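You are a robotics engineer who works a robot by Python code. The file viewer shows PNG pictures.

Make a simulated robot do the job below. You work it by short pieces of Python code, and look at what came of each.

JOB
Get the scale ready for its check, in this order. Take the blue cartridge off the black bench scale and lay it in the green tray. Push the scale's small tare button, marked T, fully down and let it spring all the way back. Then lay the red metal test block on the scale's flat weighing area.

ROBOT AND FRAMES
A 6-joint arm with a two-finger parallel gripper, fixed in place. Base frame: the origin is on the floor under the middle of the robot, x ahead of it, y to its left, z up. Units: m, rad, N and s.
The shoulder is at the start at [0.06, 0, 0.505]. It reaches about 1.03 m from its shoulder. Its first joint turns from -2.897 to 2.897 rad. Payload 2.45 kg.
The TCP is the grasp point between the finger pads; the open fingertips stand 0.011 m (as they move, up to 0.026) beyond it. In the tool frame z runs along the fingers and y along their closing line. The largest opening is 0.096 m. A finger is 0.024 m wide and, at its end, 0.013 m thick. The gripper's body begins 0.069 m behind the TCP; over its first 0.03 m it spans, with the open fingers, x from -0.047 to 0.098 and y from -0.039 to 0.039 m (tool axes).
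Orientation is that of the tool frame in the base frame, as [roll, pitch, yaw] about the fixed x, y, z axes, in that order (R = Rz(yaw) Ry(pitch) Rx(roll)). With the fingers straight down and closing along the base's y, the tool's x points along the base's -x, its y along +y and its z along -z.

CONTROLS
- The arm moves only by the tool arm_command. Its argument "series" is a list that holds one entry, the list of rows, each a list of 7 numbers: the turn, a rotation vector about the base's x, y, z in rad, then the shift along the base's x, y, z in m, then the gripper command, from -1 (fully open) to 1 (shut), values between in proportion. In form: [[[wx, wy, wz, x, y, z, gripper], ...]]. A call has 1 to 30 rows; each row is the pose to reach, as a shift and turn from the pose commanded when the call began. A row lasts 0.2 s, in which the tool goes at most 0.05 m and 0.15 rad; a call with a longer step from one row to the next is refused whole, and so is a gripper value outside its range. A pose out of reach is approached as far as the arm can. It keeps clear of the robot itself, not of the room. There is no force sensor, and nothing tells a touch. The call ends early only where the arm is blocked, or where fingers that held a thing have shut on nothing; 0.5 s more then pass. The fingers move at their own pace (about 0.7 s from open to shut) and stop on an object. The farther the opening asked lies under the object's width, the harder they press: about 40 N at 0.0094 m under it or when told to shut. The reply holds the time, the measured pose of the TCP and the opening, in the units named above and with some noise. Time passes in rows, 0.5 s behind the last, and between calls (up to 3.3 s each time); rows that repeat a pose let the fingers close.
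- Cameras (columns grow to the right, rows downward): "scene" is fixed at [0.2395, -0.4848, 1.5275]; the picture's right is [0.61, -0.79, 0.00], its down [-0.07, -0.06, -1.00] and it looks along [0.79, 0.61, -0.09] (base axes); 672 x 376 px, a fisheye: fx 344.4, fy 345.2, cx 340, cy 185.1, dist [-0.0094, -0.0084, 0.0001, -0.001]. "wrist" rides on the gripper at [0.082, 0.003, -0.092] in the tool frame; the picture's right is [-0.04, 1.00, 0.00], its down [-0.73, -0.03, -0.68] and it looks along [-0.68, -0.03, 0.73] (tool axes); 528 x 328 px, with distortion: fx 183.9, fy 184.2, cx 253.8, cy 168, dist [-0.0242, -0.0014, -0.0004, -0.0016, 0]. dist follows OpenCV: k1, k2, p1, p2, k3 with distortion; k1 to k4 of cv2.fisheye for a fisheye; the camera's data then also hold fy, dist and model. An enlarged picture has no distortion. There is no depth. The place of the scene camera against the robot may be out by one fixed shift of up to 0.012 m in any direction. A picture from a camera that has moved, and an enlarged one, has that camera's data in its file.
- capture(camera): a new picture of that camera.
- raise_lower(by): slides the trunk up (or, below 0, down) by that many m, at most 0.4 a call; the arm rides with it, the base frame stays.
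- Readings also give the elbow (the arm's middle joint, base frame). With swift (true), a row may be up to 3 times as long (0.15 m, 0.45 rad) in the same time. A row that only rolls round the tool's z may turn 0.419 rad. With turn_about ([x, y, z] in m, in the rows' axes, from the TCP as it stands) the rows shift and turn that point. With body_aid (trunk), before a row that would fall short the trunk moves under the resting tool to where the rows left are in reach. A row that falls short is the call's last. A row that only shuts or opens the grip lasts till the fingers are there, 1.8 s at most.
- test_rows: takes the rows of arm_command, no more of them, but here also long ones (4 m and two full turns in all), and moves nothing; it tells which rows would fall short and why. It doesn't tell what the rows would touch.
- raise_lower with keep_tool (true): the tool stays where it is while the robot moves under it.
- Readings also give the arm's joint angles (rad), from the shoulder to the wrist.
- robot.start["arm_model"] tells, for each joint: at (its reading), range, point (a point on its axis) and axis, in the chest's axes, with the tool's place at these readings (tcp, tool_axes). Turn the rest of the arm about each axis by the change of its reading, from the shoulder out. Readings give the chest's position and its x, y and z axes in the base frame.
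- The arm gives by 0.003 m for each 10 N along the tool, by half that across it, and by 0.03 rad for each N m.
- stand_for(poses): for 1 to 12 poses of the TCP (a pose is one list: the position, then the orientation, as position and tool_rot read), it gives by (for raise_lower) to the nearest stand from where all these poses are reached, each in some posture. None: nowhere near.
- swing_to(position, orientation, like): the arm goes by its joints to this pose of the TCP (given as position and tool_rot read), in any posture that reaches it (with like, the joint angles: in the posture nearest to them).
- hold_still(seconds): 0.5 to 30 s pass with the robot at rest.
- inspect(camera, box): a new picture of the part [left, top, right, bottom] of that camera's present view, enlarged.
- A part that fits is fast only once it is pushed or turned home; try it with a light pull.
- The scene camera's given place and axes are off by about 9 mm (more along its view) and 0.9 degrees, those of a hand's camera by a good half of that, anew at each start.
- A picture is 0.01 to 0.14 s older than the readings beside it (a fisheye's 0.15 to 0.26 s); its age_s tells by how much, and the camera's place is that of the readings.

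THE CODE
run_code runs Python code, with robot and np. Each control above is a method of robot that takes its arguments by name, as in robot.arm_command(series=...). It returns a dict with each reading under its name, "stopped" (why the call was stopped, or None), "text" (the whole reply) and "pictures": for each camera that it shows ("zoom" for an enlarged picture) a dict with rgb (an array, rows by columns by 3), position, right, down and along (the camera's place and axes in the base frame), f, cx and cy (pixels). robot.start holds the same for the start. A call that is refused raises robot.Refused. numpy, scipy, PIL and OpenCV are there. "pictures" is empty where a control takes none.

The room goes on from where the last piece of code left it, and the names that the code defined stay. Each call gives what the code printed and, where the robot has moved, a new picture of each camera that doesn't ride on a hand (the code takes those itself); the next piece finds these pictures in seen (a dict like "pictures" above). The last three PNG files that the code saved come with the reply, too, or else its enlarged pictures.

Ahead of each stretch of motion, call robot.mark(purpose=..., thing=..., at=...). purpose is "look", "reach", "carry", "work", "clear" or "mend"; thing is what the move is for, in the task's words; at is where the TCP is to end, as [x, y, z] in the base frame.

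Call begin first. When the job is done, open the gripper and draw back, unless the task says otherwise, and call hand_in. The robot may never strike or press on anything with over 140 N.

Request:
begin()

```text
The code runs in /workdir/runs/start0.
time: 0.0
position: [0.284, -0.2101, 0.8476]
tool_rot: [-3.141, -0.002, -3.14]
finger_gap: 0.096
joint angles: [0.756, -0.215, 0.0, 1.492, 0.0, 1.864, -0.756]
elbow: [0.0201, 0.0343, 0.9194]
trunk travel left (down, up): [-0.04, 0.11]
chest position: [0.0005, -0.0005, 0.5054]
chest axes: [[1.0, 0.0, 0.0], [0.0, 1.0, 0.0], [0.0, 0.0, 1.0]]
at 0 s; pictures: scene
```

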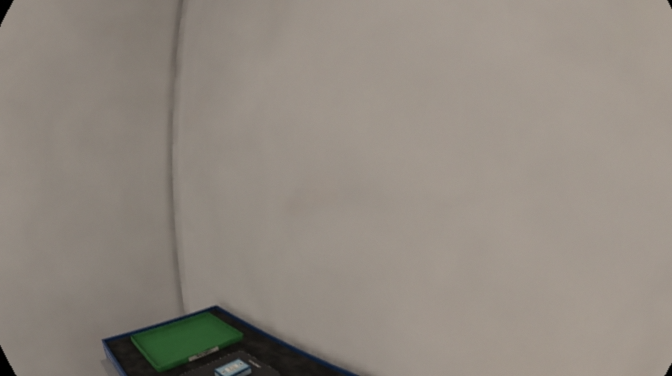

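```python
print(robot.start.keys())
print(robot.start['text'])
print(robot.start['arm_model'])
from PIL import Image
r=robot.capture(camera='wrist')
print(r['text'])
p=r['pictures']['wrist']
print({k:v for k,v in p.items() if k!='rgb'})
Image.fromarray(p['rgb']).resize((1584,984),Image.LANCZOS).save('w0.png')
W0=p
r=robot.inspect(camera='scene',box=[90,280,310,376])
p=r['pictures']['zoom']
print({k:v for k,v in p.items() if k!='rgb'},p['rgb'].shape)
Image.fromarray(p['rgb']).save('s0.png')
S0=p
```

```text
dict_keys(['stopped', 'text', 'time', 'position', 'tool_rot', 'finger_gap', 'joint angles', 'elbow', 'trunk travel left (down, up)', 'chest position', 'chest axes', 'pictures', 'arm_model'])
time: 0.0
position: [0.284, -0.2101, 0.8476]
tool_rot: [-3.141, -0.002, -3.14]
finger_gap: 0.096
joint angles: [0.756, -0.215, 0.0, 1.492, 0.0, 1.864, -0.756]
elbow: [0.0201, 0.0343, 0.9194]
trunk travel left (down, up): [-0.04, 0.11]
chest position: [0.0005, -0.0005, 0.5054]
chest axes: [[1.0, 0.0, 0.0], [0.0, 1.0, 0.0], [0.0, 0.0, 1.0]]
{'at': [0.7552, -0.21398, 0.0, 1.49156, 0.0, 1.86401, -0.75503], 'range': [[-2.86234, 2.86234], [-1.46608, 2.05949], [0.0, 0.0], [0.03491, 2.56563], [-2.86234, 2.86234], [-2.00713, 2.00713], [-3.00197, 3.00197]], 'point': [[0.06, 0.0, -0.1749], [0.06, 0.0, 0.0001], [0.0407, 0.0181, 0.122], [0.0242, 0.0337, 0.4151], [0.1014, -0.039, 0.4889], [0.2834, -0.2103, 0.5644], [0.2834, -0.2103, 0.4944]], 'axis': [[0.0, 0.0, -1.0], [0.6854, 0.7282, 0.0], [0.0, 0.0, 0.0], [0.6854, 0.7282, 0.0], [0.6971, -0.6561, 0.289], [0.6854, 0.7282, 0.0], [-0.0001, 0.0, -1.0]], 'slides': [False, False, False, False, False, False, False], 'tcp': [0.2834, -0.2103, 0.3428], 'tool_axes': [[-1.0, 0.0, 0.0001], [0.0, 1.0, 0.0], [-0.0001, 0.0, -1.0]]}
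taken
{'position': array([ 0.2029, -0.2067,  0.939 ]), 'right': array([ 4.000e-02,  9.992e-01, -1.000e-04]), 'down': array([ 0.7338, -0.0292,  0.6787]), 'along': array([ 0.6782, -0.0272, -0.7344]), 'f': 183.9, 'cx': 253.8, 'cy': 168.0, 'fy': 184.2, 'dist': array([-0.0242, -0.0014, -0.0004, -0.0016,  0.    ]), 'model': 'radial', 'age_s': 0.049}
{'position': array([ 0.2395, -0.4848,  1.5275]), 'right': array([ 0.6142, -0.7891,  0.    ]), 'down': array([-0.0729, -0.0567, -0.9957]), 'along': array([ 0.7858,  0.6116, -0.0923]), 'f': 694.1, 'cx': 734.1, 'cy': -42.0, 'age_s': 0.188} (672, 672, 3)
at 0 s; pictures: w0.png, s0.png
```

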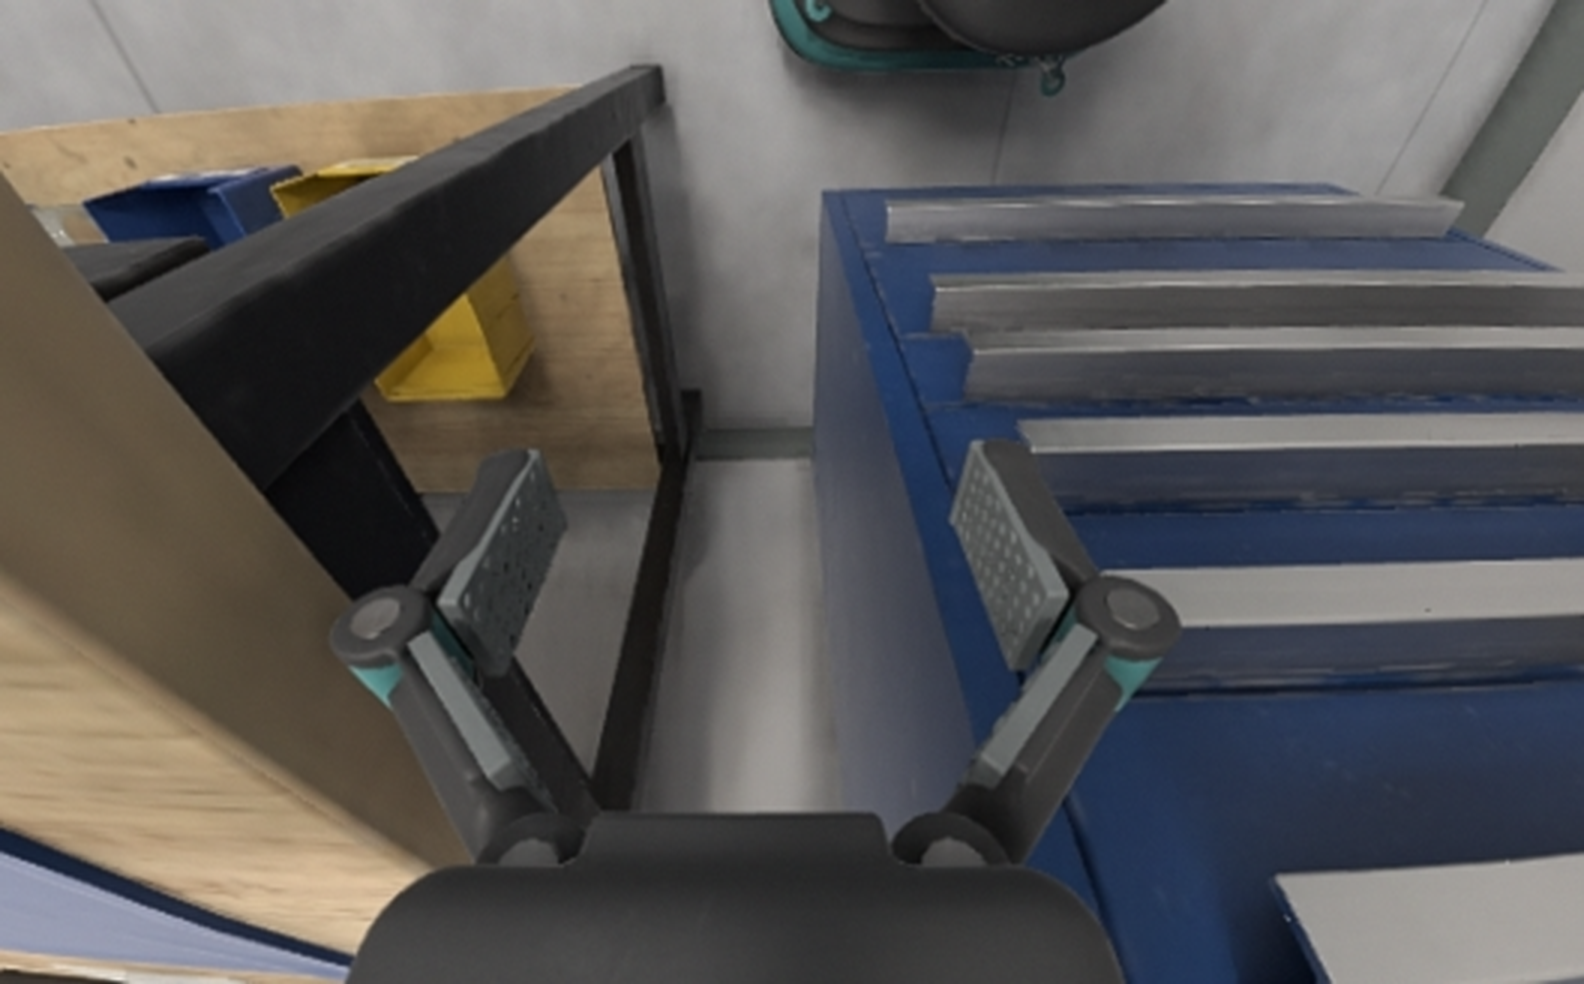

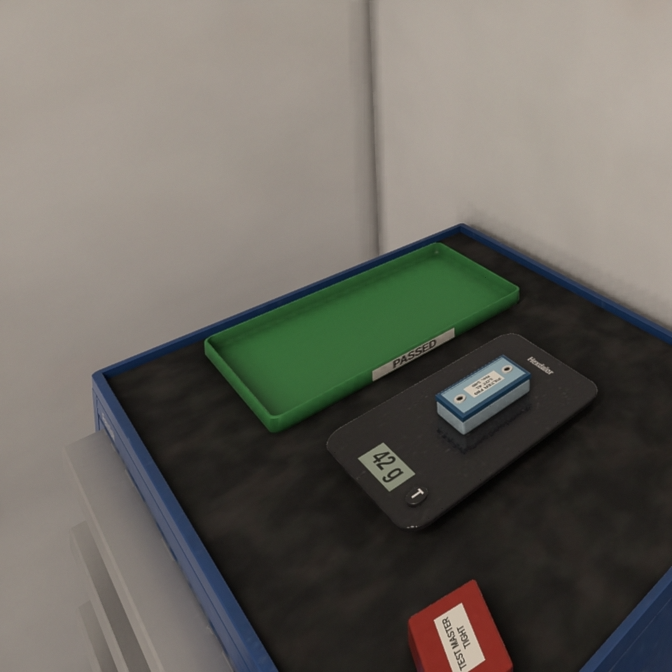

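```python
def zoom(cam,box,name=None):
    r=robot.inspect(camera=cam,box=box)
    p=r['pictures']['zoom']
    print({k:v for k,v in p.items() if k!='rgb'},p['rgb'].shape)
    if name: Image.fromarray(p['rgb']).save(name)
    return p
S1=zoom('scene',[100,370,400,376],'s1.png')
S2=zoom('scene',[170,372,300,376],'s2.png')
S3=zoom('scene',[0,370,672,376],'s3.png')
```

```text
{'position': array([ 0.2395, -0.4848,  1.5275]), 'right': array([ 0.6142, -0.7891,  0.    ]), 'down': array([-0.0729, -0.0567, -0.9957]), 'along': array([ 0.7858,  0.6116, -0.0923]), 'f': 565.2, 'cx': 560.0, 'cy': -56.8, 'age_s': 0.188} (672, 672, 3)
{'position': array([ 0.2395, -0.4848,  1.5275]), 'right': array([ 0.6142, -0.7891,  0.    ]), 'down': array([-0.0729, -0.0567, -0.9957]), 'along': array([ 0.7858,  0.6116, -0.0923]), 'f': 1381.2, 'cx': 852.0, 'cy': -560.8, 'age_s': 0.188} (672, 672, 3)
{'position': array([ 0.2395, -0.4848,  1.5275]), 'right': array([ 0.6142, -0.7891,  0.    ]), 'down': array([-0.0729, -0.0567, -0.9957]), 'along': array([ 0.7858,  0.6116, -0.0923]), 'f': 156.7, 'cx': 335.8, 'cy': 335.8, 'age_s': 0.188} (672, 672, 3)
at 0 s; pictures: s1.png, s2.png, s3.png
```

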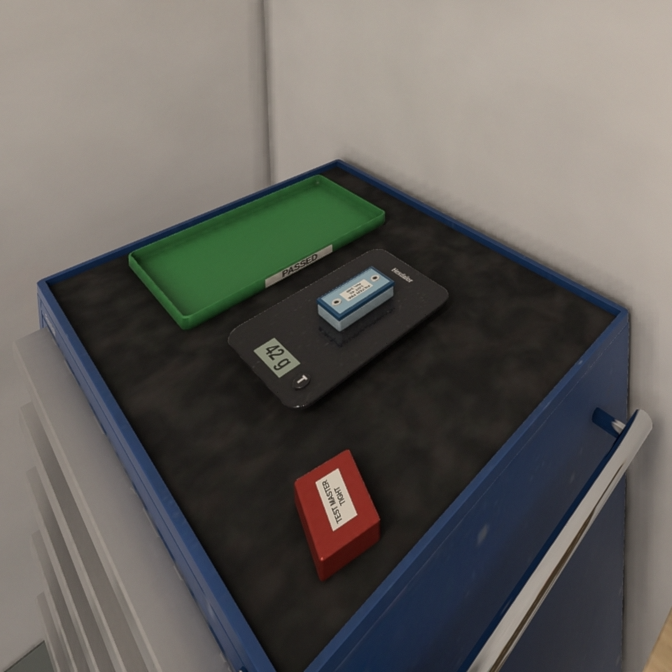

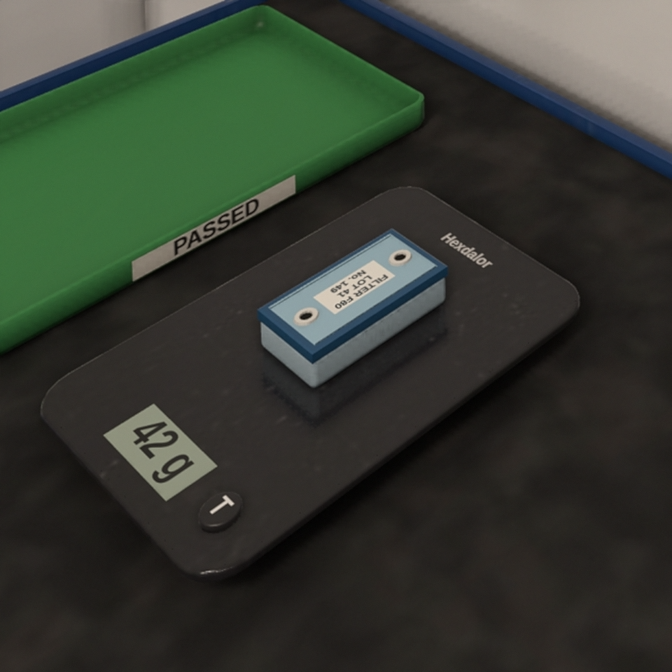

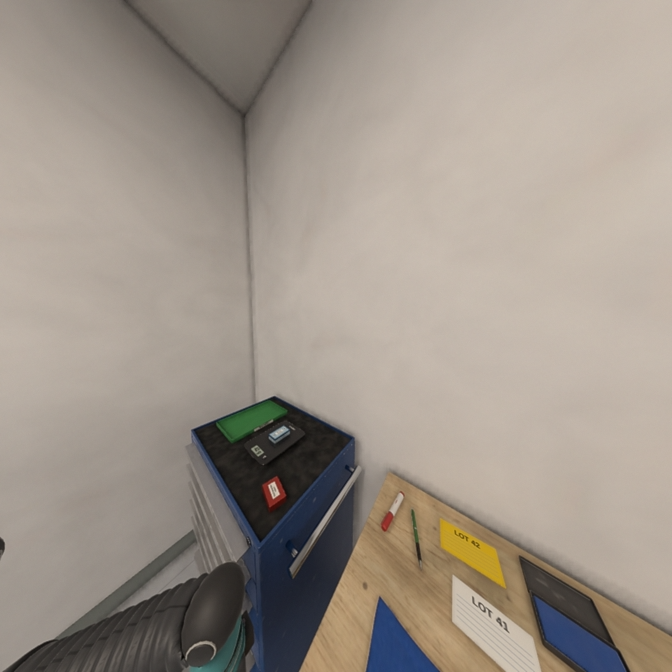

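```python
Wz0=zoom('wrist',[0,0,528,328],'wz0.png')
Wz1=zoom('wrist',[264,320,528,328],'wz1.png')
S4=zoom('scene',[40,372,480,376],'s4.png')
```

```text
{'position': array([ 0.2029, -0.2067,  0.939 ]), 'right': array([ 4.000e-02,  9.992e-01, -1.000e-04]), 'down': array([ 0.7338, -0.0292,  0.6787]), 'along': array([ 0.6782, -0.0272, -0.7344]), 'f': 161.8, 'cx': 249.7, 'cy': 168.0, 'age_s': 0.049} (328, 528, 3)
{'position': array([ 0.2029, -0.2067,  0.939 ]), 'right': array([ 4.000e-02,  9.992e-01, -1.000e-04]), 'down': array([ 0.7338, -0.0292,  0.6787]), 'along': array([ 0.6782, -0.0272, -0.7344]), 'f': 320.7, 'cx': -18.6, 'cy': -14.7, 'age_s': 0.049} (328, 528, 3)
{'position': array([ 0.2395, -0.4848,  1.5275]), 'right': array([ 0.6142, -0.7891,  0.    ]), 'down': array([-0.0729, -0.0567, -0.9957]), 'along': array([ 0.7858,  0.6116, -0.0923]), 'f': 339.4, 'cx': 505.6, 'cy': 70.5, 'age_s': 0.188} (672, 672, 3)
at 0 s; pictures: wz0.png, wz1.png, s4.png
```

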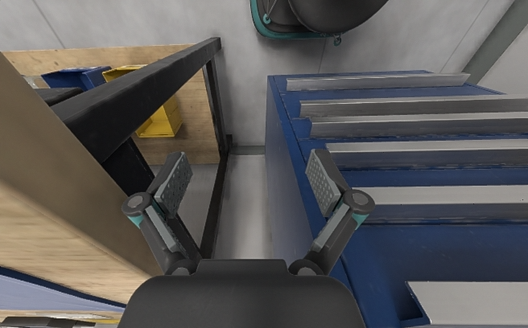

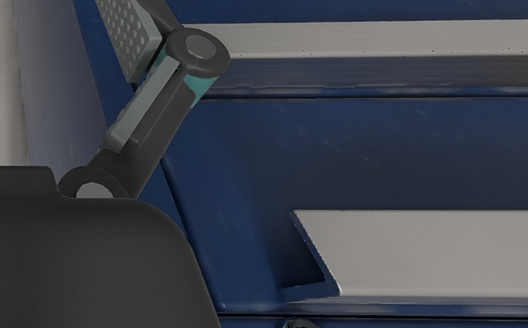

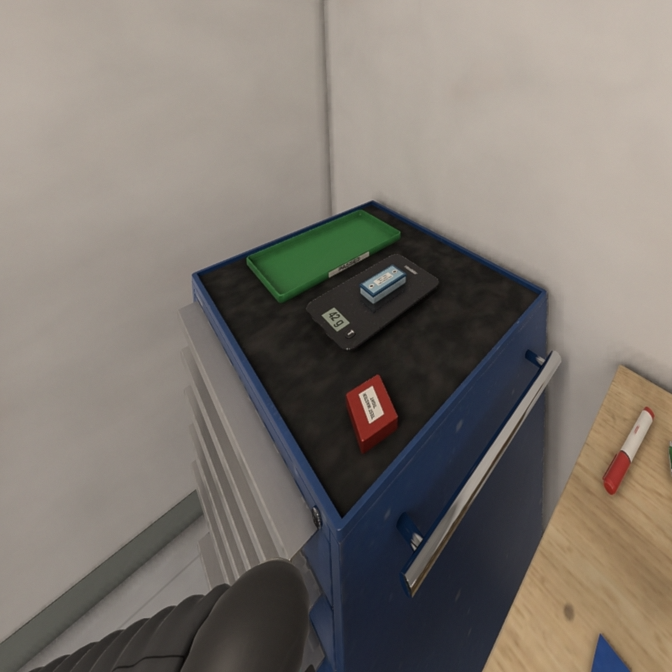

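```python
import cv2
from scipy.spatial.transform import Rotation as Rot
np.set_printoptions(precision=4,suppress=True)
def ray(p,u,v):
    if p.get('model')=='radial':
        K=np.array([[p['f'],0,p['cx']],[0,p['fy'],p['cy']],[0,0,1]])
        x,y=cv2.undistortPoints(np.array([[[u,v]]],float),K,np.array(p['dist']))[0,0]
    else:
        x=(u-p['cx'])/p['f'];y=(v-p['cy'])/p.get('fy',p['f'])
    d=np.array(p['right'])*x+np.array(p['down'])*y+np.array(p['along'])
    return np.array(p['position']),d/np.linalg.norm(d)
def onz(p,u,v,z):
    o,d=ray(p,u,v);return o+d*(z-o[2])/d[2]
def tri(*obs):
    A=np.zeros((3,3));b=np.zeros(3);R=[]
    for p,u,v in obs:
        o,d=ray(p,u,v);M=np.eye(3)-np.outer(d,d);A+=M;b+=M@o;R.append((o,M))
    X=np.linalg.solve(A,b)
    return X,[round(float(np.linalg.norm(M@(X-o))),4) for o,M in R]
def proj(p,X):
    d=np.array(X)-p['position'];z=d@p['along']
    return np.array([p['cx']+p['f']*(d@p['right'])/z,p['cy']+p['f']*(d@p['down'])/z])
print('floor corner',onz(Wz0,267,76,0),onz(Wz0,425,70,0))
print('lock',tri((Wz1,300,330),(S4,317,517)))
print('handle',tri((Wz1,340,294),(S4,289,561)))
for z in [1.0,1.05,1.1,1.15]:
    print(z,[onz(S4,*q,z) for q in [(338,524),(546,290),(192,274),(373,201)]])
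```

```text
floor corner [ 0.4252 -0.126   0.    ] [0.43   0.6728 0.    ]
lock (array([ 0.3879, -0.0845,  0.9413]), [0.007, 0.007])
handle (array([ 0.354 , -0.0885,  0.9324]), [0.0052, 0.0052])
1.0 [array([ 0.3823, -0.1417,  1.    ]), array([ 0.8211, -0.1402,  1.    ]), array([0.3731, 0.5152, 1.    ]), array([0.8144, 0.5122, 1.    ])]
1.05 [array([ 0.3687, -0.1742,  1.05  ]), array([ 0.766 , -0.1728,  1.05  ]), array([0.3604, 0.4204, 1.05  ]), array([0.7599, 0.4177, 1.05  ])]
1.1 [array([ 0.3552, -0.2067,  1.1   ]), array([ 0.7108, -0.2055,  1.1   ]), array([0.3478, 0.3256, 1.1   ]), array([0.7054, 0.3232, 1.1   ])]
1.15 [array([ 0.3417, -0.2392,  1.15  ]), array([ 0.6557, -0.2382,  1.15  ]), array([0.3351, 0.2308, 1.15  ]), array([0.6509, 0.2287, 1.15  ])]
at 0 s; pictures: none, as the robot has not moved
```

```python
S5=zoom('scene',[205,340,265,376],'s5.png')
S6=zoom('scene',[160,374,250,376],'s6.png')
S7=zoom('scene',[110,374,380,376],'s7.png')
for z in [0.97,0.99,1.01]:
    print(z)
    print(' cart top',[onz(S2,*q,z) for q in [(257,310),(392,229),(447,267),(313,354)]])
    print(' button',onz(S2,220,508,z))
    print(' block top',[onz(S1,*q,z) for q in [(294,482),(349,449),(381,520),(322,562)]])
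    print(' tray',[onz(S1,*q,z) for q in [(128,254),(320,174),(386,211),(183,319)]])
    print(' scale',[onz(S2,*q,z) for q in [(30,398),(408,176),(592,300),(203,592)]])
```

```text
{'position': array([ 0.2395, -0.4848,  1.5275]), 'right': array([ 0.6142, -0.7891,  0.    ]), 'down': array([-0.0729, -0.0567, -0.9957]), 'along': array([ 0.7858,  0.6116, -0.0923]), 'f': 2506.8, 'cx': 1223.4, 'cy': -1111.2, 'age_s': 0.188} (672, 672, 3)
{'position': array([ 0.2395, -0.4848,  1.5275]), 'right': array([ 0.6142, -0.7891,  0.    ]), 'down': array([-0.0729, -0.0567, -0.9957]), 'along': array([ 0.7858,  0.6116, -0.0923]), 'f': 1857.0, 'cx': 1230.2, 'cy': -899.4, 'age_s': 0.188} (672, 672, 3)
{'position': array([ 0.2395, -0.4848,  1.5275]), 'right': array([ 0.6142, -0.7891,  0.    ]), 'down': array([-0.0729, -0.0567, -0.9957]), 'along': array([ 0.7858,  0.6116, -0.0923]), 'f': 634.6, 'cx': 588.8, 'cy': -103.2, 'age_s': 0.188} (672, 672, 3)
0.97
 cart top [array([0.6075, 0.2242, 0.97  ]), array([0.6941, 0.2246, 0.97  ]), array([0.6942, 0.1697, 0.97  ]), array([0.6087, 0.1693, 0.97  ])]
 button [0.5292 0.1153 0.97  ]
 block top [array([0.4682, 0.0124, 0.97  ]), array([0.518 , 0.0002, 0.97  ]), array([ 0.4995, -0.0806,  0.97  ]), array([ 0.4504, -0.069 ,  0.97  ])]
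 tray [array([0.4802, 0.5465, 0.97  ]), array([0.7929, 0.5472, 0.97  ]), array([0.7951, 0.3332, 0.97  ]), array([0.4816, 0.3283, 0.97  ])]
 scale [array([0.5025, 0.2565, 0.97  ]), array([0.7308, 0.2619, 0.97  ]), array([0.7281, 0.0821, 0.97  ]), array([0.503 , 0.0798, 0.97  ])]
0.99
 cart top [array([0.5943, 0.1988, 0.99  ]), array([0.6778, 0.1992, 0.99  ]), array([0.6779, 0.1463, 0.99  ]), array([0.5954, 0.1458, 0.99  ])]
 button [0.5188 0.0938 0.99  ]
 block top [array([ 0.46  , -0.0054,  0.99  ]), array([ 0.508 , -0.0172,  0.99  ]), array([ 0.4901, -0.0951,  0.99  ]), array([ 0.4429, -0.084 ,  0.99  ])]
 tray [array([0.4716, 0.5095, 0.99  ]), array([0.773 , 0.5102, 0.99  ]), array([0.7752, 0.3039, 0.99  ]), array([0.473 , 0.2992, 0.99  ])]
 scale [array([0.4931, 0.2299, 0.99  ]), array([0.7132, 0.2351, 0.99  ]), array([0.7106, 0.0617, 0.99  ]), array([0.4935, 0.0595, 0.99  ])]
1.01
 cart top [array([0.5811, 0.1734, 1.01  ]), array([0.6615, 0.1737, 1.01  ]), array([0.6616, 0.1228, 1.01  ]), array([0.5822, 0.1223, 1.01  ])]
 button [0.5084 0.0723 1.01  ]
 block top [array([ 0.4518, -0.0232,  1.01  ]), array([ 0.498 , -0.0346,  1.01  ]), array([ 0.4808, -0.1096,  1.01  ]), array([ 0.4353, -0.0989,  1.01  ])]
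 tray [array([0.4629, 0.4725, 1.01  ]), array([0.7532, 0.4732, 1.01  ]), array([0.7553, 0.2745, 1.01  ]), array([0.4643, 0.27  , 1.01  ])]
 scale [array([0.4837, 0.2034, 1.01  ]), array([0.6956, 0.2083, 1.01  ]), array([0.693 , 0.0414, 1.01  ]), array([0.4841, 0.0393, 1.01  ])]
at 0 s; pictures: s5.png, s6.png, s7.png
```

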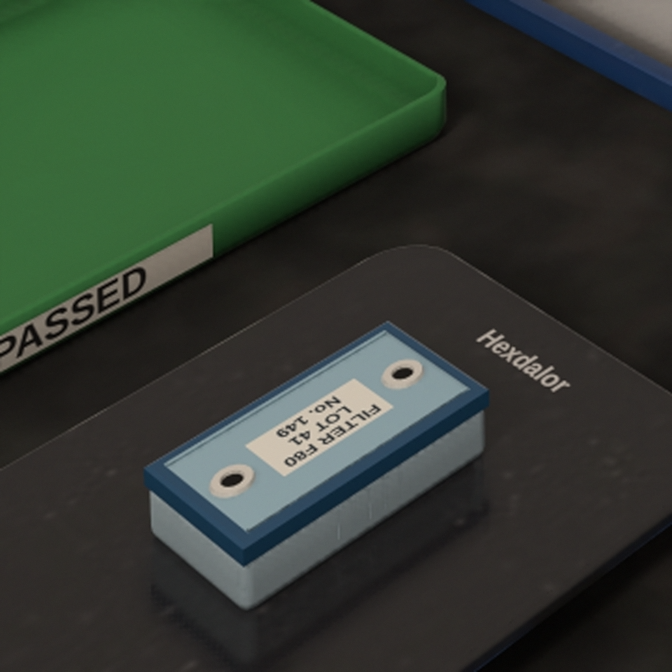

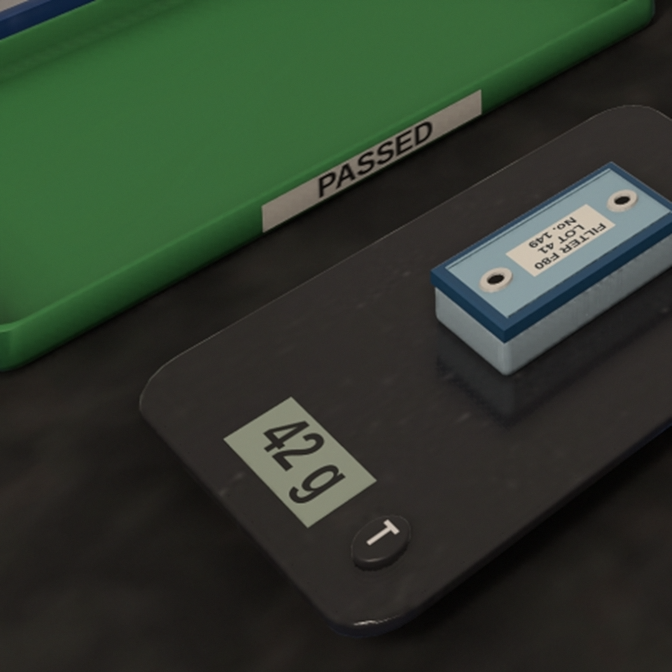

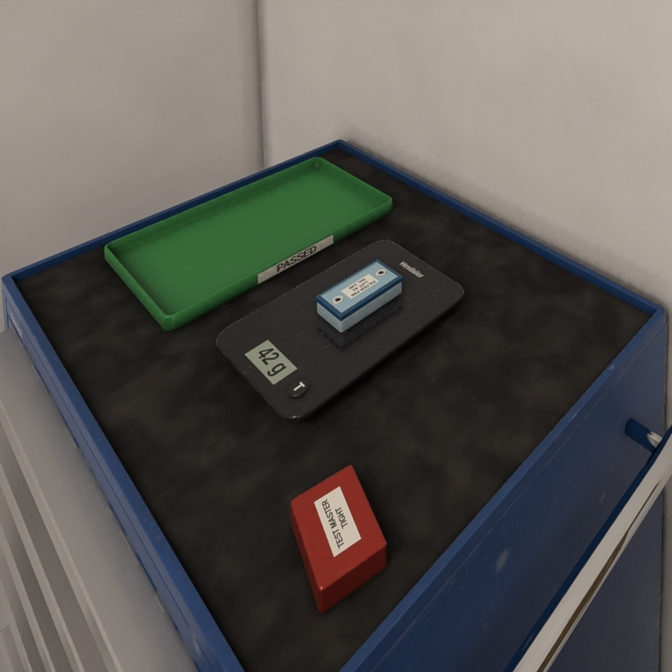

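```python
from scipy.optimize import least_squares
AM=robot.start['arm_model']
q0=np.array(AM['at']);PT=np.array(AM['point']);AX=np.array(AM['axis']);RG=np.array(AM['range'])
def fk(q,cz=0.6154):
    R=np.eye(3);t=np.zeros(3);pts=[];Ts=[]
    for i in range(7):
        if np.linalg.norm(AX[i])>0:
            Ri=Rot.from_rotvec(AX[i]/np.linalg.norm(AX[i])*(q[i]-q0[i])).as_matrix()
            ti=PT[i]-Ri@PT[i]
            t=R@ti+t;R=R@Ri
        pts.append(R@PT[i]+t+[0,0,cz]);Ts.append((R.copy(),t+[0,0,cz]))
    return R@np.array(AM['tcp'])+t+[0,0,cz],R@np.array(AM['tool_axes']).T,np.array(pts),Ts
idx=[0,1,3,4,5,6]
def ik(P,Rm,qi,cz=0.6154):
    def f(x):
        q=np.zeros(7);q[idx]=x
        p,R,_,_=fk(q,cz)
        return np.r_[p-P,0.3*Rot.from_matrix(R@Rm.T).as_rotvec()]
    s=least_squares(f,np.array(qi)[idx])
    q=np.zeros(7);q[idx]=s.x
    return q,np.linalg.norm(s.fun)
def boxd(p,lo,hi): return np.linalg.norm(np.maximum(0,np.maximum(np.array(lo)-p,p-np.array(hi))))
def clear(q,cz=0.6154):
    p,R,pts,Ts=fk(q,cz)
    u=pts[2]-pts[1];u/=np.linalg.norm(u)
    f=pts[5]-pts[4];f/=np.linalg.norm(f)
    out=[]
    for a,b in [(pts[1],pts[1]+0.416*u),(pts[3],pts[3]),(pts[4]-0.12*f,pts[5])]:
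        out.append(min(min(boxd(a+(b-a)*s,[0.385,-0.135,0],[0.85,0.56,0.985]),boxd(a+(b-a)*s,[0.35,-0.1,0],[0.85,0.53,0.94])) for s in np.linspace(0,1,25)))
    return np.array(out)
Rdown=np.diag([-1.,1,-1])
def ori(yaw,tilt,top=True):
    # fingers lean toward the heading 'yaw' by 'tilt' (deg); top: camera on the upper side
    R=Rdown@ (Rot.from_euler('z',np.pi).as_matrix() if top else np.eye(3))
    return Rot.from_euler('z',yaw,degrees=True).as_matrix()@Rot.from_euler('y',-tilt,degrees=True).as_matrix()@R
for top in [True,False]:
  for tilt in [25,30,35,40]:
    print('top',top,'tilt',tilt)
    for nm,P,yaw in [('pre',[0.58,0.147,1.09],0),('cart',[0.615,0.147,1.015],0),('lift',[0.60,0.2,1.06],0),('over tray',[0.56,0.38,1.05],0),('tray',[0.56,0.38,1.0],0),('over tray',[0.56,0.38,1.05],15),('tray',[0.56,0.38,1.0],15)]:
        q,e=ik(np.array(P),ori(yaw,tilt,top),[-0.3,0.3,0,0.8,0,1.4,-2.8 if top else 0.3])
        print('  ',nm,yaw,q,round(e,4),clear(q))
```

```text
top True tilt 25
   pre 0 [-0.3325  0.491   0.      0.2    -0.1548  2.0184 -2.9073] 0.0069 [0.1127 0.075  0.109 ]
   cart 0 [-0.3084  0.3082  0.      0.7723 -0.1289  1.6423 -2.8696] 0.0 [0.1832 0.1462 0.1347]
   lift 0 [-0.4216  0.5513  0.      0.2    -0.1899  1.9724 -2.8319] 0.0049 [0.0958 0.0607 0.0871]
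   over tray 0 [-0.7556  0.616   0.      0.2    -0.3237  1.9162 -2.5669] 0.0339 [0.1159 0.0913 0.101 ]
   tray 0 [-0.7521  0.6633  0.      0.2    -0.3141  1.9276 -2.5528] 0.003 [0.1029 0.0799 0.0785]
   over tray 15 [-0.7169  0.6053  0.      0.2    -0.2011  1.8841 -2.796 ] 0.0262 [0.1128 0.0868 0.0991]
   tray 15 [-0.7152  0.5354  0.      0.4415 -0.1897  1.7642 -2.7625] 0.0 [0.1338 0.1046 0.1047]
top True tilt 30
   pre 0 [-0.3448  0.3447  0.      0.4861 -0.1748  1.8094 -2.8816] 0.0 [0.1708 0.1334 0.1545]
   cart 0 [-0.3195  0.2338  0.      0.9082 -0.1581  1.499  -2.8509] 0.0 [0.2112 0.1764 0.1483]
   lift 0 [-0.436   0.3869  0.      0.5265 -0.2159  1.742  -2.7953] 0.0 [0.1596 0.1229 0.1356]
   over tray 0 [-0.7759  0.615   0.      0.2    -0.3824  1.8717 -2.5706] 0.0213 [0.1195 0.0953 0.1045]
   tray 0 [-0.7734  0.4986  0.      0.537  -0.3601  1.7051 -2.49  ] 0.0 [0.153  0.1244 0.1184]
   over tray 15 [-0.7303  0.6013  0.      0.2    -0.2382  1.8338 -2.7968] 0.0122 [0.116  0.0901 0.1029]
   tray 15 [-0.7294  0.4153  0.      0.678  -0.2273  1.5723 -2.7295] 0.0 [0.174  0.1432 0.1313]
top True tilt 35
   pre 0 [-0.358   0.2316  0.      0.7028 -0.2026  1.6255 -2.8553] 0.0 [0.213  0.1788 0.1829]
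   cart 0 [-0.3309  0.1699  0.      1.0261 -0.1915  1.3644 -2.8275] 0.0 [0.2342 0.2021 0.1558]
   lift 0 [-0.451   0.2833  0.      0.7276 -0.2527  1.5684 -2.7632] 0.0 [0.1983 0.1636 0.1603]
   over tray 0 [-0.7958  0.6153  0.      0.2    -0.4403  1.8276 -2.5712] 0.0085 [0.1228 0.0991 0.1076]
   tray 0 [-0.7947  0.4099  0.      0.7187 -0.4217  1.5582 -2.4403] 0.0 [0.1828 0.1537 0.136 ]
   over tray 15 [-0.7438  0.5222  0.      0.3578 -0.2714  1.7013 -2.7728] 0.0 [0.1418 0.1129 0.1249]
   tray 15 [-0.7438  0.3349  0.      0.8361 -0.2722  1.4209 -2.6949] 0.0 [0.2003 0.1707 0.1445]
top True tilt 40
   pre 0 [-0.3712  0.1506  0.      0.8564 -0.2365  1.4736 -2.8283] 0.0 [0.2416 0.211  0.1978]
   cart 0 [-0.3422  0.1134  0.      1.1325 -0.2305  1.2352 -2.7979] 0.0 [0.2537 0.2246 0.1586]
   lift 0 [-0.466   0.207   0.      0.8758 -0.2963  1.4222 -2.7285] 0.0 [0.2252 0.1935 0.1733]
   over tray 0 [-0.8157  0.5032  0.      0.4354 -0.4896  1.6682 -2.51  ] 0.0 [0.1575 0.1301 0.1366]
   tray 0 [-0.8157  0.345   0.      0.8553 -0.4919  1.4371 -2.387 ] 0.0 [0.2038 0.176  0.1447]
   over tray 15 [-0.758   0.3786  0.      0.6496 -0.3123  1.4822 -2.7197] 0.0 [0.1885 0.1585 0.1567]
   tray 15 [-0.758   0.2702  0.      0.9654 -0.3246  1.285  -2.6537] 0.0 [0.2201 0.1928 0.1505]
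top False tilt 25
   pre 0 [-0.3325  0.491   0.      0.2    -0.1548  2.0184  0.2343] 0.0069 [0.1127 0.075  0.1091]
   cart 0 [-0.3084  0.308   0.      0.7726 -0.1289  1.6422  0.272 ] 0.0 [0.1833 0.1462 0.1348]
   lift 0 [-0.4216  0.5513  0.      0.2    -0.1899  1.9725  0.3097] 0.0049 [0.0958 0.0607 0.0871]
   over tray 0 [-0.7556  0.616   0.      0.2    -0.3237  1.9162  0.5747] 0.0339 [0.1159 0.0913 0.101 ]
   tray 0 [-0.7522  0.6633  0.      0.2    -0.3141  1.9276  0.5888] 0.003 [0.1029 0.0799 0.0785]
   over tray 15 [-0.717   0.6053  0.      0.2    -0.2011  1.8841  0.3456] 0.0262 [0.1128 0.0868 0.0991]
   tray 15 [-0.7152  0.5351  0.      0.4421 -0.1897  1.764   0.3792] 0.0 [0.1339 0.1046 0.1047]
top False tilt 30
   pre 0 [-0.3448  0.3445  0.      0.4866 -0.1748  1.8092  0.2601] 0.0 [0.1709 0.1335 0.1546]
   cart 0 [-0.3195  0.2337  0.      0.9084 -0.1581  1.4989  0.2907] 0.0 [0.2112 0.1764 0.1483]
   lift 0 [-0.436   0.3867  0.      0.5269 -0.2159  1.7418  0.3464] 0.0 [0.1597 0.1229 0.1357]
   over tray 0 [-0.7759  0.615   0.      0.1999 -0.3824  1.8717  0.571 ] 0.0213 [0.1195 0.0953 0.1045]
   tray 0 [-0.7734  0.4984  0.      0.5373 -0.3601  1.7049  0.6517] 0.0 [0.1531 0.1244 0.1184]
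   over tray 15 [-0.7303  0.6013  0.      0.2    -0.2382  1.8338  0.3449] 0.0122 [0.116  0.0901 0.1029]
   tray 15 [-0.7294  0.4152  0.      0.6783 -0.2273  1.5721  0.4121] 0.0 [0.174  0.1433 0.1313]
top False tilt 35
   pre 0 [-0.358   0.2315  0.      0.703  -0.2026  1.6254  0.2863] 0.0 [0.2131 0.1788 0.1829]
   cart 0 [-0.3309  0.1698  0.      1.0263 -0.1915  1.3643  0.3142] 0.0 [0.2342 0.2021 0.1559]
   lift 0 [-0.451   0.2831  0.      0.7279 -0.2527  1.5683  0.3785] 0.0 [0.1984 0.1637 0.1603]
   over tray 0 [-0.7958  0.6153  0.      0.2    -0.4403  1.8277  0.5704] 0.0084 [0.1228 0.0991 0.1076]
   tray 0 [-0.7948  0.4098  0.      0.7189 -0.4218  1.5581  0.7014] 0.0 [0.1829 0.1538 0.136 ]
   over tray 15 [-0.7438  0.5218  0.      0.3586 -0.2714  1.7009  0.3689] 0.0 [0.1419 0.113  0.125 ]
   tray 15 [-0.7438  0.3347  0.      0.8363 -0.2722  1.4208  0.4467] 0.0 [0.2003 0.1708 0.1445]
top False tilt 40
   pre 0 [-0.3712  0.1505  0.      0.8566 -0.2365  1.4736  0.3134] 0.0 [0.2416 0.211  0.1978]
   cart 0 [-0.3422  0.1133  0.      1.1327 -0.2305  1.2351  0.3437] 0.0 [0.2537 0.2246 0.1586]
   lift 0 [-0.4661  0.2069  0.      0.876  -0.2964  1.4221  0.4131] 0.0 [0.2252 0.1935 0.1733]
   over tray 0 [-0.8158  0.5029  0.      0.436  -0.4896  1.668   0.6317] 0.0 [0.1576 0.1302 0.1366]
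   tray 0 [-0.8158  0.3449  0.      0.8555 -0.4919  1.4371  0.7547] 0.0 [0.2039 0.1761 0.1447]
   over tray 15 [-0.758   0.3784  0.      0.6499 -0.3123  1.482   0.4219] 0.0 [0.1886 0.1586 0.1567]
   tray 15 [-0.758   0.2702  0.      0.9656 -0.3246  1.2849  0.4879] 0.0 [0.2202 0.1929 0.1505]
at 0 s; pictures: none, as the robot has not moved
```

```python
for z in [0.88,0.9,0.92]:
    print('bench',onz(S4,620,365,z),onz(S4,490,672,z),onz(Wz0,0,185,z),onz(Wz0,140,277,z))
print('side handle',onz(S4,405,580,0.93),onz(S4,556,353,0.93))
def bez(Ps,s):
    Ps=[np.array(p,float) for p in Ps]
    while len(Ps)>1: Ps=[a*(1-s)+b*s for a,b in zip(Ps[:-1],Ps[1:])]
    return Ps[0]
def lean(head,tilt):
    h=np.radians(head)
    return Rot.from_rotvec(np.radians(tilt)*np.array([np.sin(h),-np.cos(h),0])).as_matrix()
Rz=lambda a:Rot.from_euler('z',a,degrees=True).as_matrix()
def path1(s,P0):
    P=bez([P0,[0.29,-0.205,1.11],[0.42,-0.04,1.14],[0.555,0.147,1.10]],s)
    R=lean(-35*(1-s),35*(1-(1-s)**1.6))@Rz(180*s)@Rdown
    return P,R
q=q0.copy();Rp=Rdown;Pp=np.array([0.284,-0.21,0.958])
for s in np.linspace(0,1,25)[1:]:
    P,R=path1(s,[0.284,-0.21,0.958])
    q,e=ik(P,R,q)
    print(round(s,2),P,q,round(e,4),clear(q),round(np.linalg.norm(P-Pp),3),round(Rot.from_matrix(R@Rp.T).magnitude(),3))
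    Pp,Rp=P,R
```

```text
bench [ 0.8689 -0.2841  0.88  ] [ 0.4586 -0.2939  0.88  ] [ 0.2646 -0.3466  0.88  ] [ 0.4468 -0.3609  0.88  ]
bench [ 0.8495 -0.2903  0.9   ] [ 0.4518 -0.2998  0.9   ] [ 0.2437 -0.2992  0.9   ] [ 0.3641 -0.3086  0.9   ]
bench [ 0.83   -0.2965  0.92  ] [ 0.4451 -0.3057  0.92  ] [ 0.2228 -0.2518  0.92  ] [ 0.2814 -0.2564  0.92  ]
side handle [ 0.4256 -0.1985  0.93  ] [ 0.7691 -0.1947  0.93  ]
0.04 [ 0.2854 -0.2086  0.9764] [ 0.7515 -0.215   0.      1.4413  0.007   1.8755 -0.88  ] 0.0 [0.29   0.3385 0.2443] 0.018 0.137
0.08 [ 0.288  -0.2055  0.9935] [ 0.744  -0.2153  0.      1.3933  0.0153  1.8854 -1.0003] 0.0 [0.29   0.3389 0.2576] 0.018 0.137
0.12 [ 0.2918 -0.2009  1.0094] [ 0.7306 -0.2149  0.      1.348   0.0241  1.893  -1.1141] 0.0 [0.29   0.3392 0.2695] 0.017 0.136
0.17 [ 0.2968 -0.1948  1.0241] [ 0.7108 -0.2139  0.      1.3056  0.0326  1.8982 -1.2214] 0.0 [0.29   0.3395 0.2796] 0.017 0.136
0.21 [ 0.3028 -0.1873  1.0376] [ 0.6843 -0.2125  0.      1.2662  0.04    1.9008 -1.3222] 0.0 [0.29   0.3399 0.2884] 0.017 0.135
0.25 [ 0.3099 -0.1784  1.0499] [ 0.651  -0.2106  0.      1.2299  0.0453  1.9006 -1.4168] 0.0 [0.29   0.3403 0.2954] 0.017 0.135
0.29 [ 0.3179 -0.1682  1.0612] [ 0.6105 -0.2081  0.      1.1967  0.0479  1.8975 -1.5055] 0.0 [0.29   0.3406 0.3007] 0.017 0.135
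0.33 [ 0.3269 -0.1568  1.0713] [ 0.563  -0.205   0.      1.1664  0.0471  1.8915 -1.5887] 0.0 [0.29   0.3408 0.3044] 0.018 0.134
0.38 [ 0.3368 -0.1442  1.0803] [ 0.5087 -0.2009  0.      1.1391  0.0423  1.8827 -1.6672] 0.0 [0.29   0.3406 0.307 ] 0.018 0.134
0.42 [ 0.3475 -0.1304  1.0882] [ 0.4481 -0.1957  0.      1.1143  0.0332  1.8711 -1.7415] 0.0 [0.29   0.3399 0.3081] 0.019 0.133
0.46 [ 0.3589 -0.1156  1.0951] [ 0.3822 -0.1888  0.      1.0919  0.02    1.857  -1.8126] 0.0 [0.29   0.3385 0.3081] 0.02 0.133
0.5 [ 0.3711 -0.0997  1.101 ] [ 0.3121 -0.18    0.      1.0715  0.0028  1.8407 -1.8814] 0.0 [0.29   0.3362 0.3069] 0.021 0.132
0.54 [ 0.384  -0.083   1.1059] [ 0.2394 -0.1689  0.      1.0525 -0.0176  1.8226 -1.9491] 0.0 [0.29   0.3326 0.3045] 0.022 0.132
0.58 [ 0.3975 -0.0653  1.1098] [ 0.1658 -0.1552  0.      1.0346 -0.0404  1.8031 -2.0168] 0.0 [0.29   0.3277 0.3009] 0.023 0.131
0.62 [ 0.4115 -0.0468  1.1127] [ 0.093  -0.1386  0.      1.0171 -0.0645  1.7827 -2.0854] 0.0 [0.29   0.3214 0.2962] 0.023 0.131
0.67 [ 0.4261 -0.0276  1.1147] [ 0.0225 -0.1188  0.      0.9994 -0.0889  1.7616 -2.1559] 0.0 [0.29   0.3137 0.2903] 0.024 0.13
0.71 [ 0.4411 -0.0076  1.1158] [-0.0445 -0.0958  0.      0.9808 -0.1127  1.7404 -2.229 ] 0.0 [0.29   0.3046 0.2833] 0.025 0.13
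0.75 [0.4565 0.013  1.1161] [-0.1072 -0.0692  0.      0.9606 -0.135   1.7194 -2.3052] 0.0 [0.29   0.294  0.2753] 0.026 0.129
0.79 [0.4724 0.0342 1.1154] [-0.165  -0.0389  0.      0.9379 -0.1552  1.6991 -2.3848] 0.0 [0.29   0.2821 0.2662] 0.026 0.129
0.83 [0.4885 0.056  1.1139] [-0.2177 -0.0047  0.      0.9117 -0.173   1.6803 -2.4681] 0.0 [0.29   0.2689 0.256 ] 0.027 0.128
0.88 [0.5048 0.0782 1.1116] [-0.2654  0.0337  0.      0.8808 -0.188   1.6636 -2.5552] 0.0 [0.2792 0.2543 0.2448] 0.028 0.128
0.92 [0.5214 0.1008 1.1085] [-0.3081  0.0768  0.      0.8437 -0.2002  1.6503 -2.6462] 0.0 [0.2654 0.238  0.2323] 0.028 0.128
0.96 [0.5382 0.1237 1.1046] [-0.3463  0.1256  0.      0.7979 -0.2093  1.6421 -2.7412] 0.0 [0.2497 0.2199 0.2183] 0.029 0.127
1.0 [0.555 0.147 1.1  ] [-0.3801  0.182   0.      0.7389 -0.215   1.6424 -2.8408] 0.0 [0.2311 0.1991 0.2024] 0.029 0.127
at 0 s; pictures: none, as the robot has not moved
```

```python
def pose(r): return np.array(r['position']),Rot.from_euler('xyz',r['tool_rot']).as_matrix()
CMD={}
def rows_of(wps):
    return [[*Rot.from_matrix(R@CMD['R'].T).as_rotvec(),*(np.array(P)-CMD['P']),g] for P,R,g in wps]
def go(wps,**kw):
    rows=[[float(x) for x in r] for r in rows_of(wps)]
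    r=robot.arm_command(series=[rows],**kw)
    print(r['text'])
    if r['stopped'] is None:
        CMD['P'],CMD['R']=np.array(wps[-1][0],float),wps[-1][1]
    P,R=pose(r)
    print('err',P-wps[-1][0],Rot.from_matrix(R@wps[-1][1].T).as_rotvec())
    return r
def test(wps):
    r=robot.test_rows(series=[[[float(x) for x in r] for r in rows_of(wps)]]);print(r['text']);return r
def wcap(name,k=3):
    p=robot.capture(camera='wrist')['pictures']['wrist']
    Image.fromarray(p['rgb']).resize((528*k,328*k),Image.LANCZOS).save(name)
    return p
robot.mark(purpose='reach',thing='blue cartridge',at=[0.555,0.147,1.10])
r=robot.raise_lower(by=0.11);print(r['text'])
CMD['P'],CMD['R']=pose(r)[0],Rdown
Pst=CMD['P'].copy()
wp1=[(*path1(s,Pst),-1) for s in np.linspace(0,1,25)[1:]]
t=test(wp1[:17])
```

```text
time: 1.9
position: [0.2837, -0.2102, 0.958]
tool_rot: [-3.141, -0.002, -3.14]
finger_gap: 0.096
joint angles: [0.756, -0.215, 0.0, 1.492, 0.0, 1.864, -0.756]
elbow: [0.0222, 0.0315, 1.0315]
trunk travel left (down, up): [-0.15, 0.0]
chest position: [0.0002, 0.0001, 0.6155]
chest axes: [[1.0, 0.0, 0.0], [0.0, 1.0, 0.0], [0.0, 0.0, 1.0]]
every row is in reach
at 2 s; pictures: scene
```

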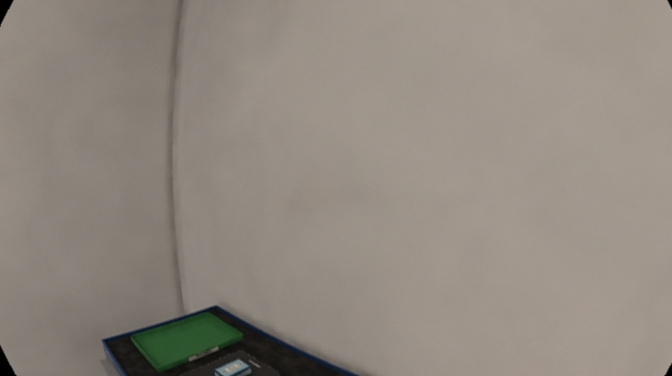

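```python
W1=robot.capture(camera='wrist')['pictures']['wrist']
print(seen['scene']['position'])
r=go(wp1[:17])
W2=wcap('w2.png')
print({k:v for k,v in W2.items() if k!='rgb'})
S8=zoom('scene',[40,372,480,376],'s8.png')
```

```text
[ 0.2395 -0.4848  1.5275]
time: 5.7
position: [0.441, -0.0074, 1.115]
tool_rot: [-2.777, -0.385, -0.982]
finger_gap: 0.096
joint angles: [-0.045, -0.094, 0.0, 0.977, -0.117, 1.745, -2.236]
elbow: [0.0631, 0.0008, 1.0316]
joints allow a turn about the tool's z of: [5.236, -0.698]
trunk travel left (down, up): [-0.15, 0.0]
chest position: [0.0002, 0.0001, 0.6155]
chest axes: [[1.0, 0.0, 0.0], [0.0, 1.0, -0.0001], [0.0, 0.0001, 1.0]]
err [-0.0001  0.0002 -0.0008] [-0.0078  0.0034  0.0039]
{'position': array([ 0.4371, -0.0646,  1.2242]), 'right': array([-0.7223, -0.5994, -0.345 ]), 'down': array([-0.6909,  0.6474,  0.3219]), 'along': array([ 0.0303,  0.4708, -0.8817]), 'f': 183.9, 'cx': 253.8, 'cy': 168.0, 'fy': 184.2, 'dist': array([-0.0242, -0.0014, -0.0004, -0.0016,  0.    ]), 'model': 'radial', 'age_s': 0.051}
{'position': array([ 0.2395, -0.4848,  1.5275]), 'right': array([ 0.6142, -0.7891,  0.    ]), 'down': array([-0.0729, -0.0567, -0.9957]), 'along': array([ 0.7858,  0.6116, -0.0923]), 'f': 339.4, 'cx': 505.6, 'cy': 70.5, 'age_s': 0.19} (672, 672, 3)
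at 6 s; pictures: scene, w2.png, s8.png
```

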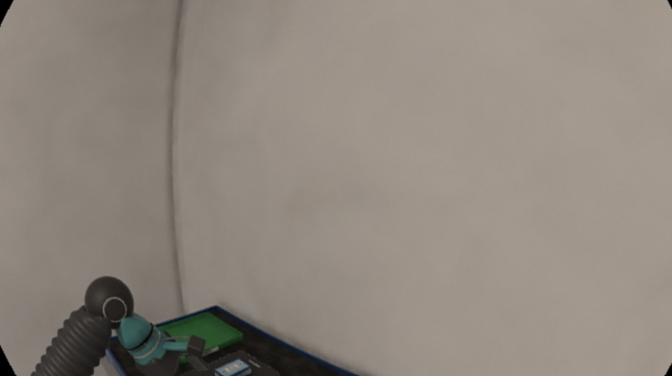

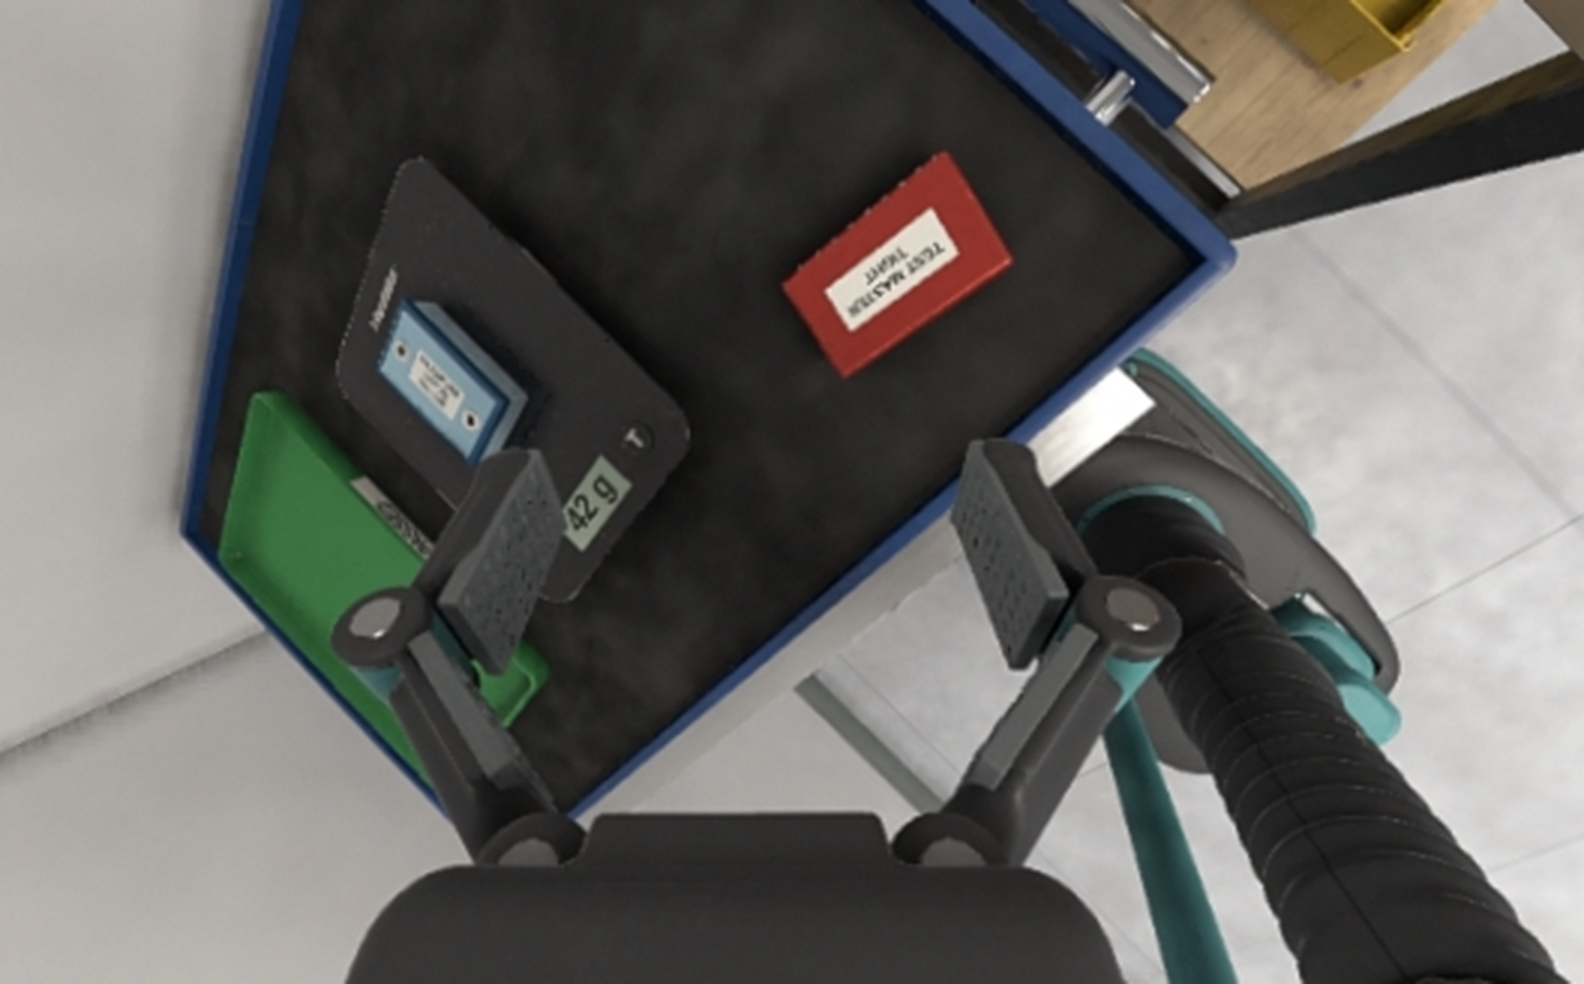

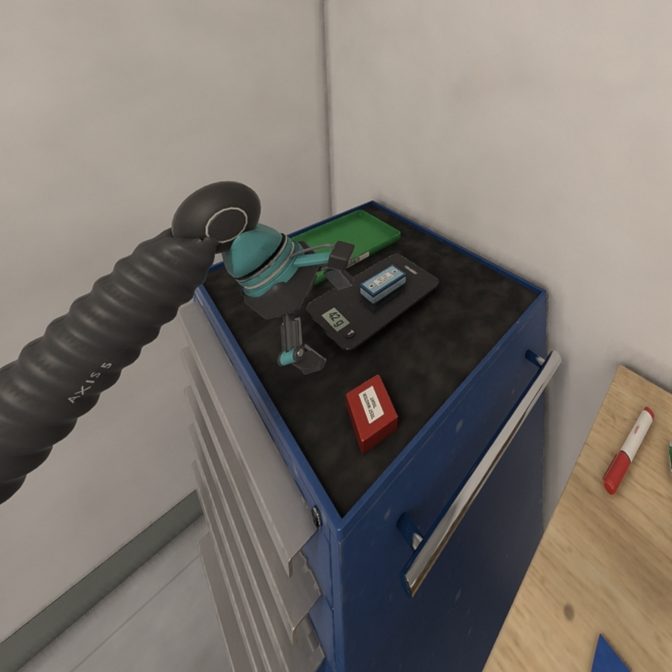

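```python
R2=r
A1=zoom('wrist',[105,92,205,160],'a1.png')
A2=zoom('wrist',[160,130,250,190],'a2.png')
A3=zoom('wrist',[235,45,365,130],'a3.png')
for n in ['a1','a2','a3']:
    im=Image.open(n+'.png');im.resize((im.width*2,im.height*2),Image.LANCZOS).save(n+'.png')
def w3(p,u,v,k=3): return (p,(u+0.5)/k-0.5,(v+0.5)/k-0.5)
print('port near',tri(w3(W2,471,421),(S5,232,480)))
print('port far',tri(w3(W2,401,351),(S5,402,373)))
print('T',tri(w3(W2,636,438),(S6,381,534)))
for a,b in zip([(843,377),(782,285),(947,151),(1013,261)],[(294,482),(349,449),(381,520),(322,562)]):
    print('block',tri(w3(W2,*a),(S1,*b)))
```

```text
{'position': array([ 0.4371, -0.0646,  1.2242]), 'right': array([-0.7223, -0.5994, -0.345 ]), 'down': array([-0.6909,  0.6474,  0.3219]), 'along': array([ 0.0303,  0.4708, -0.8817]), 'f': 872.3, 'cx': 738.6, 'cy': 366.3, 'age_s': 0.051} (328, 528, 3)
{'position': array([ 0.4371, -0.0646,  1.2242]), 'right': array([-0.7223, -0.5994, -0.345 ]), 'down': array([-0.6909,  0.6474,  0.3219]), 'along': array([ 0.0303,  0.4708, -0.8817]), 'f': 1003.8, 'cx': 531.3, 'cy': 207.8, 'age_s': 0.051} (328, 528, 3)
{'position': array([ 0.4371, -0.0646,  1.2242]), 'right': array([-0.7223, -0.5994, -0.345 ]), 'down': array([-0.6909,  0.6474,  0.3219]), 'along': array([ 0.0303,  0.4708, -0.8817]), 'f': 689.1, 'cx': 85.6, 'cy': 470.6, 'age_s': 0.051} (328, 528, 3)
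port near (array([0.5636, 0.0997, 1.0484]), [0.0036, 0.0036])
port far (array([0.6302, 0.1222, 1.0273]), [0.0055, 0.0055])
T (array([0.5058, 0.0659, 1.017 ]), [0.0002, 0.0002])
block (array([ 0.4564, -0.0125,  0.9981]), [0.0003, 0.0003])
block (array([ 0.5019, -0.0229,  0.997 ]), [0.0026, 0.0026])
block (array([ 0.4857, -0.0954,  0.9912]), [0.0037, 0.0037])
block (array([ 0.4404, -0.084 ,  0.9912]), [0.0022, 0.0022])
at 6 s; pictures: a1.png, a2.png, a3.png
```

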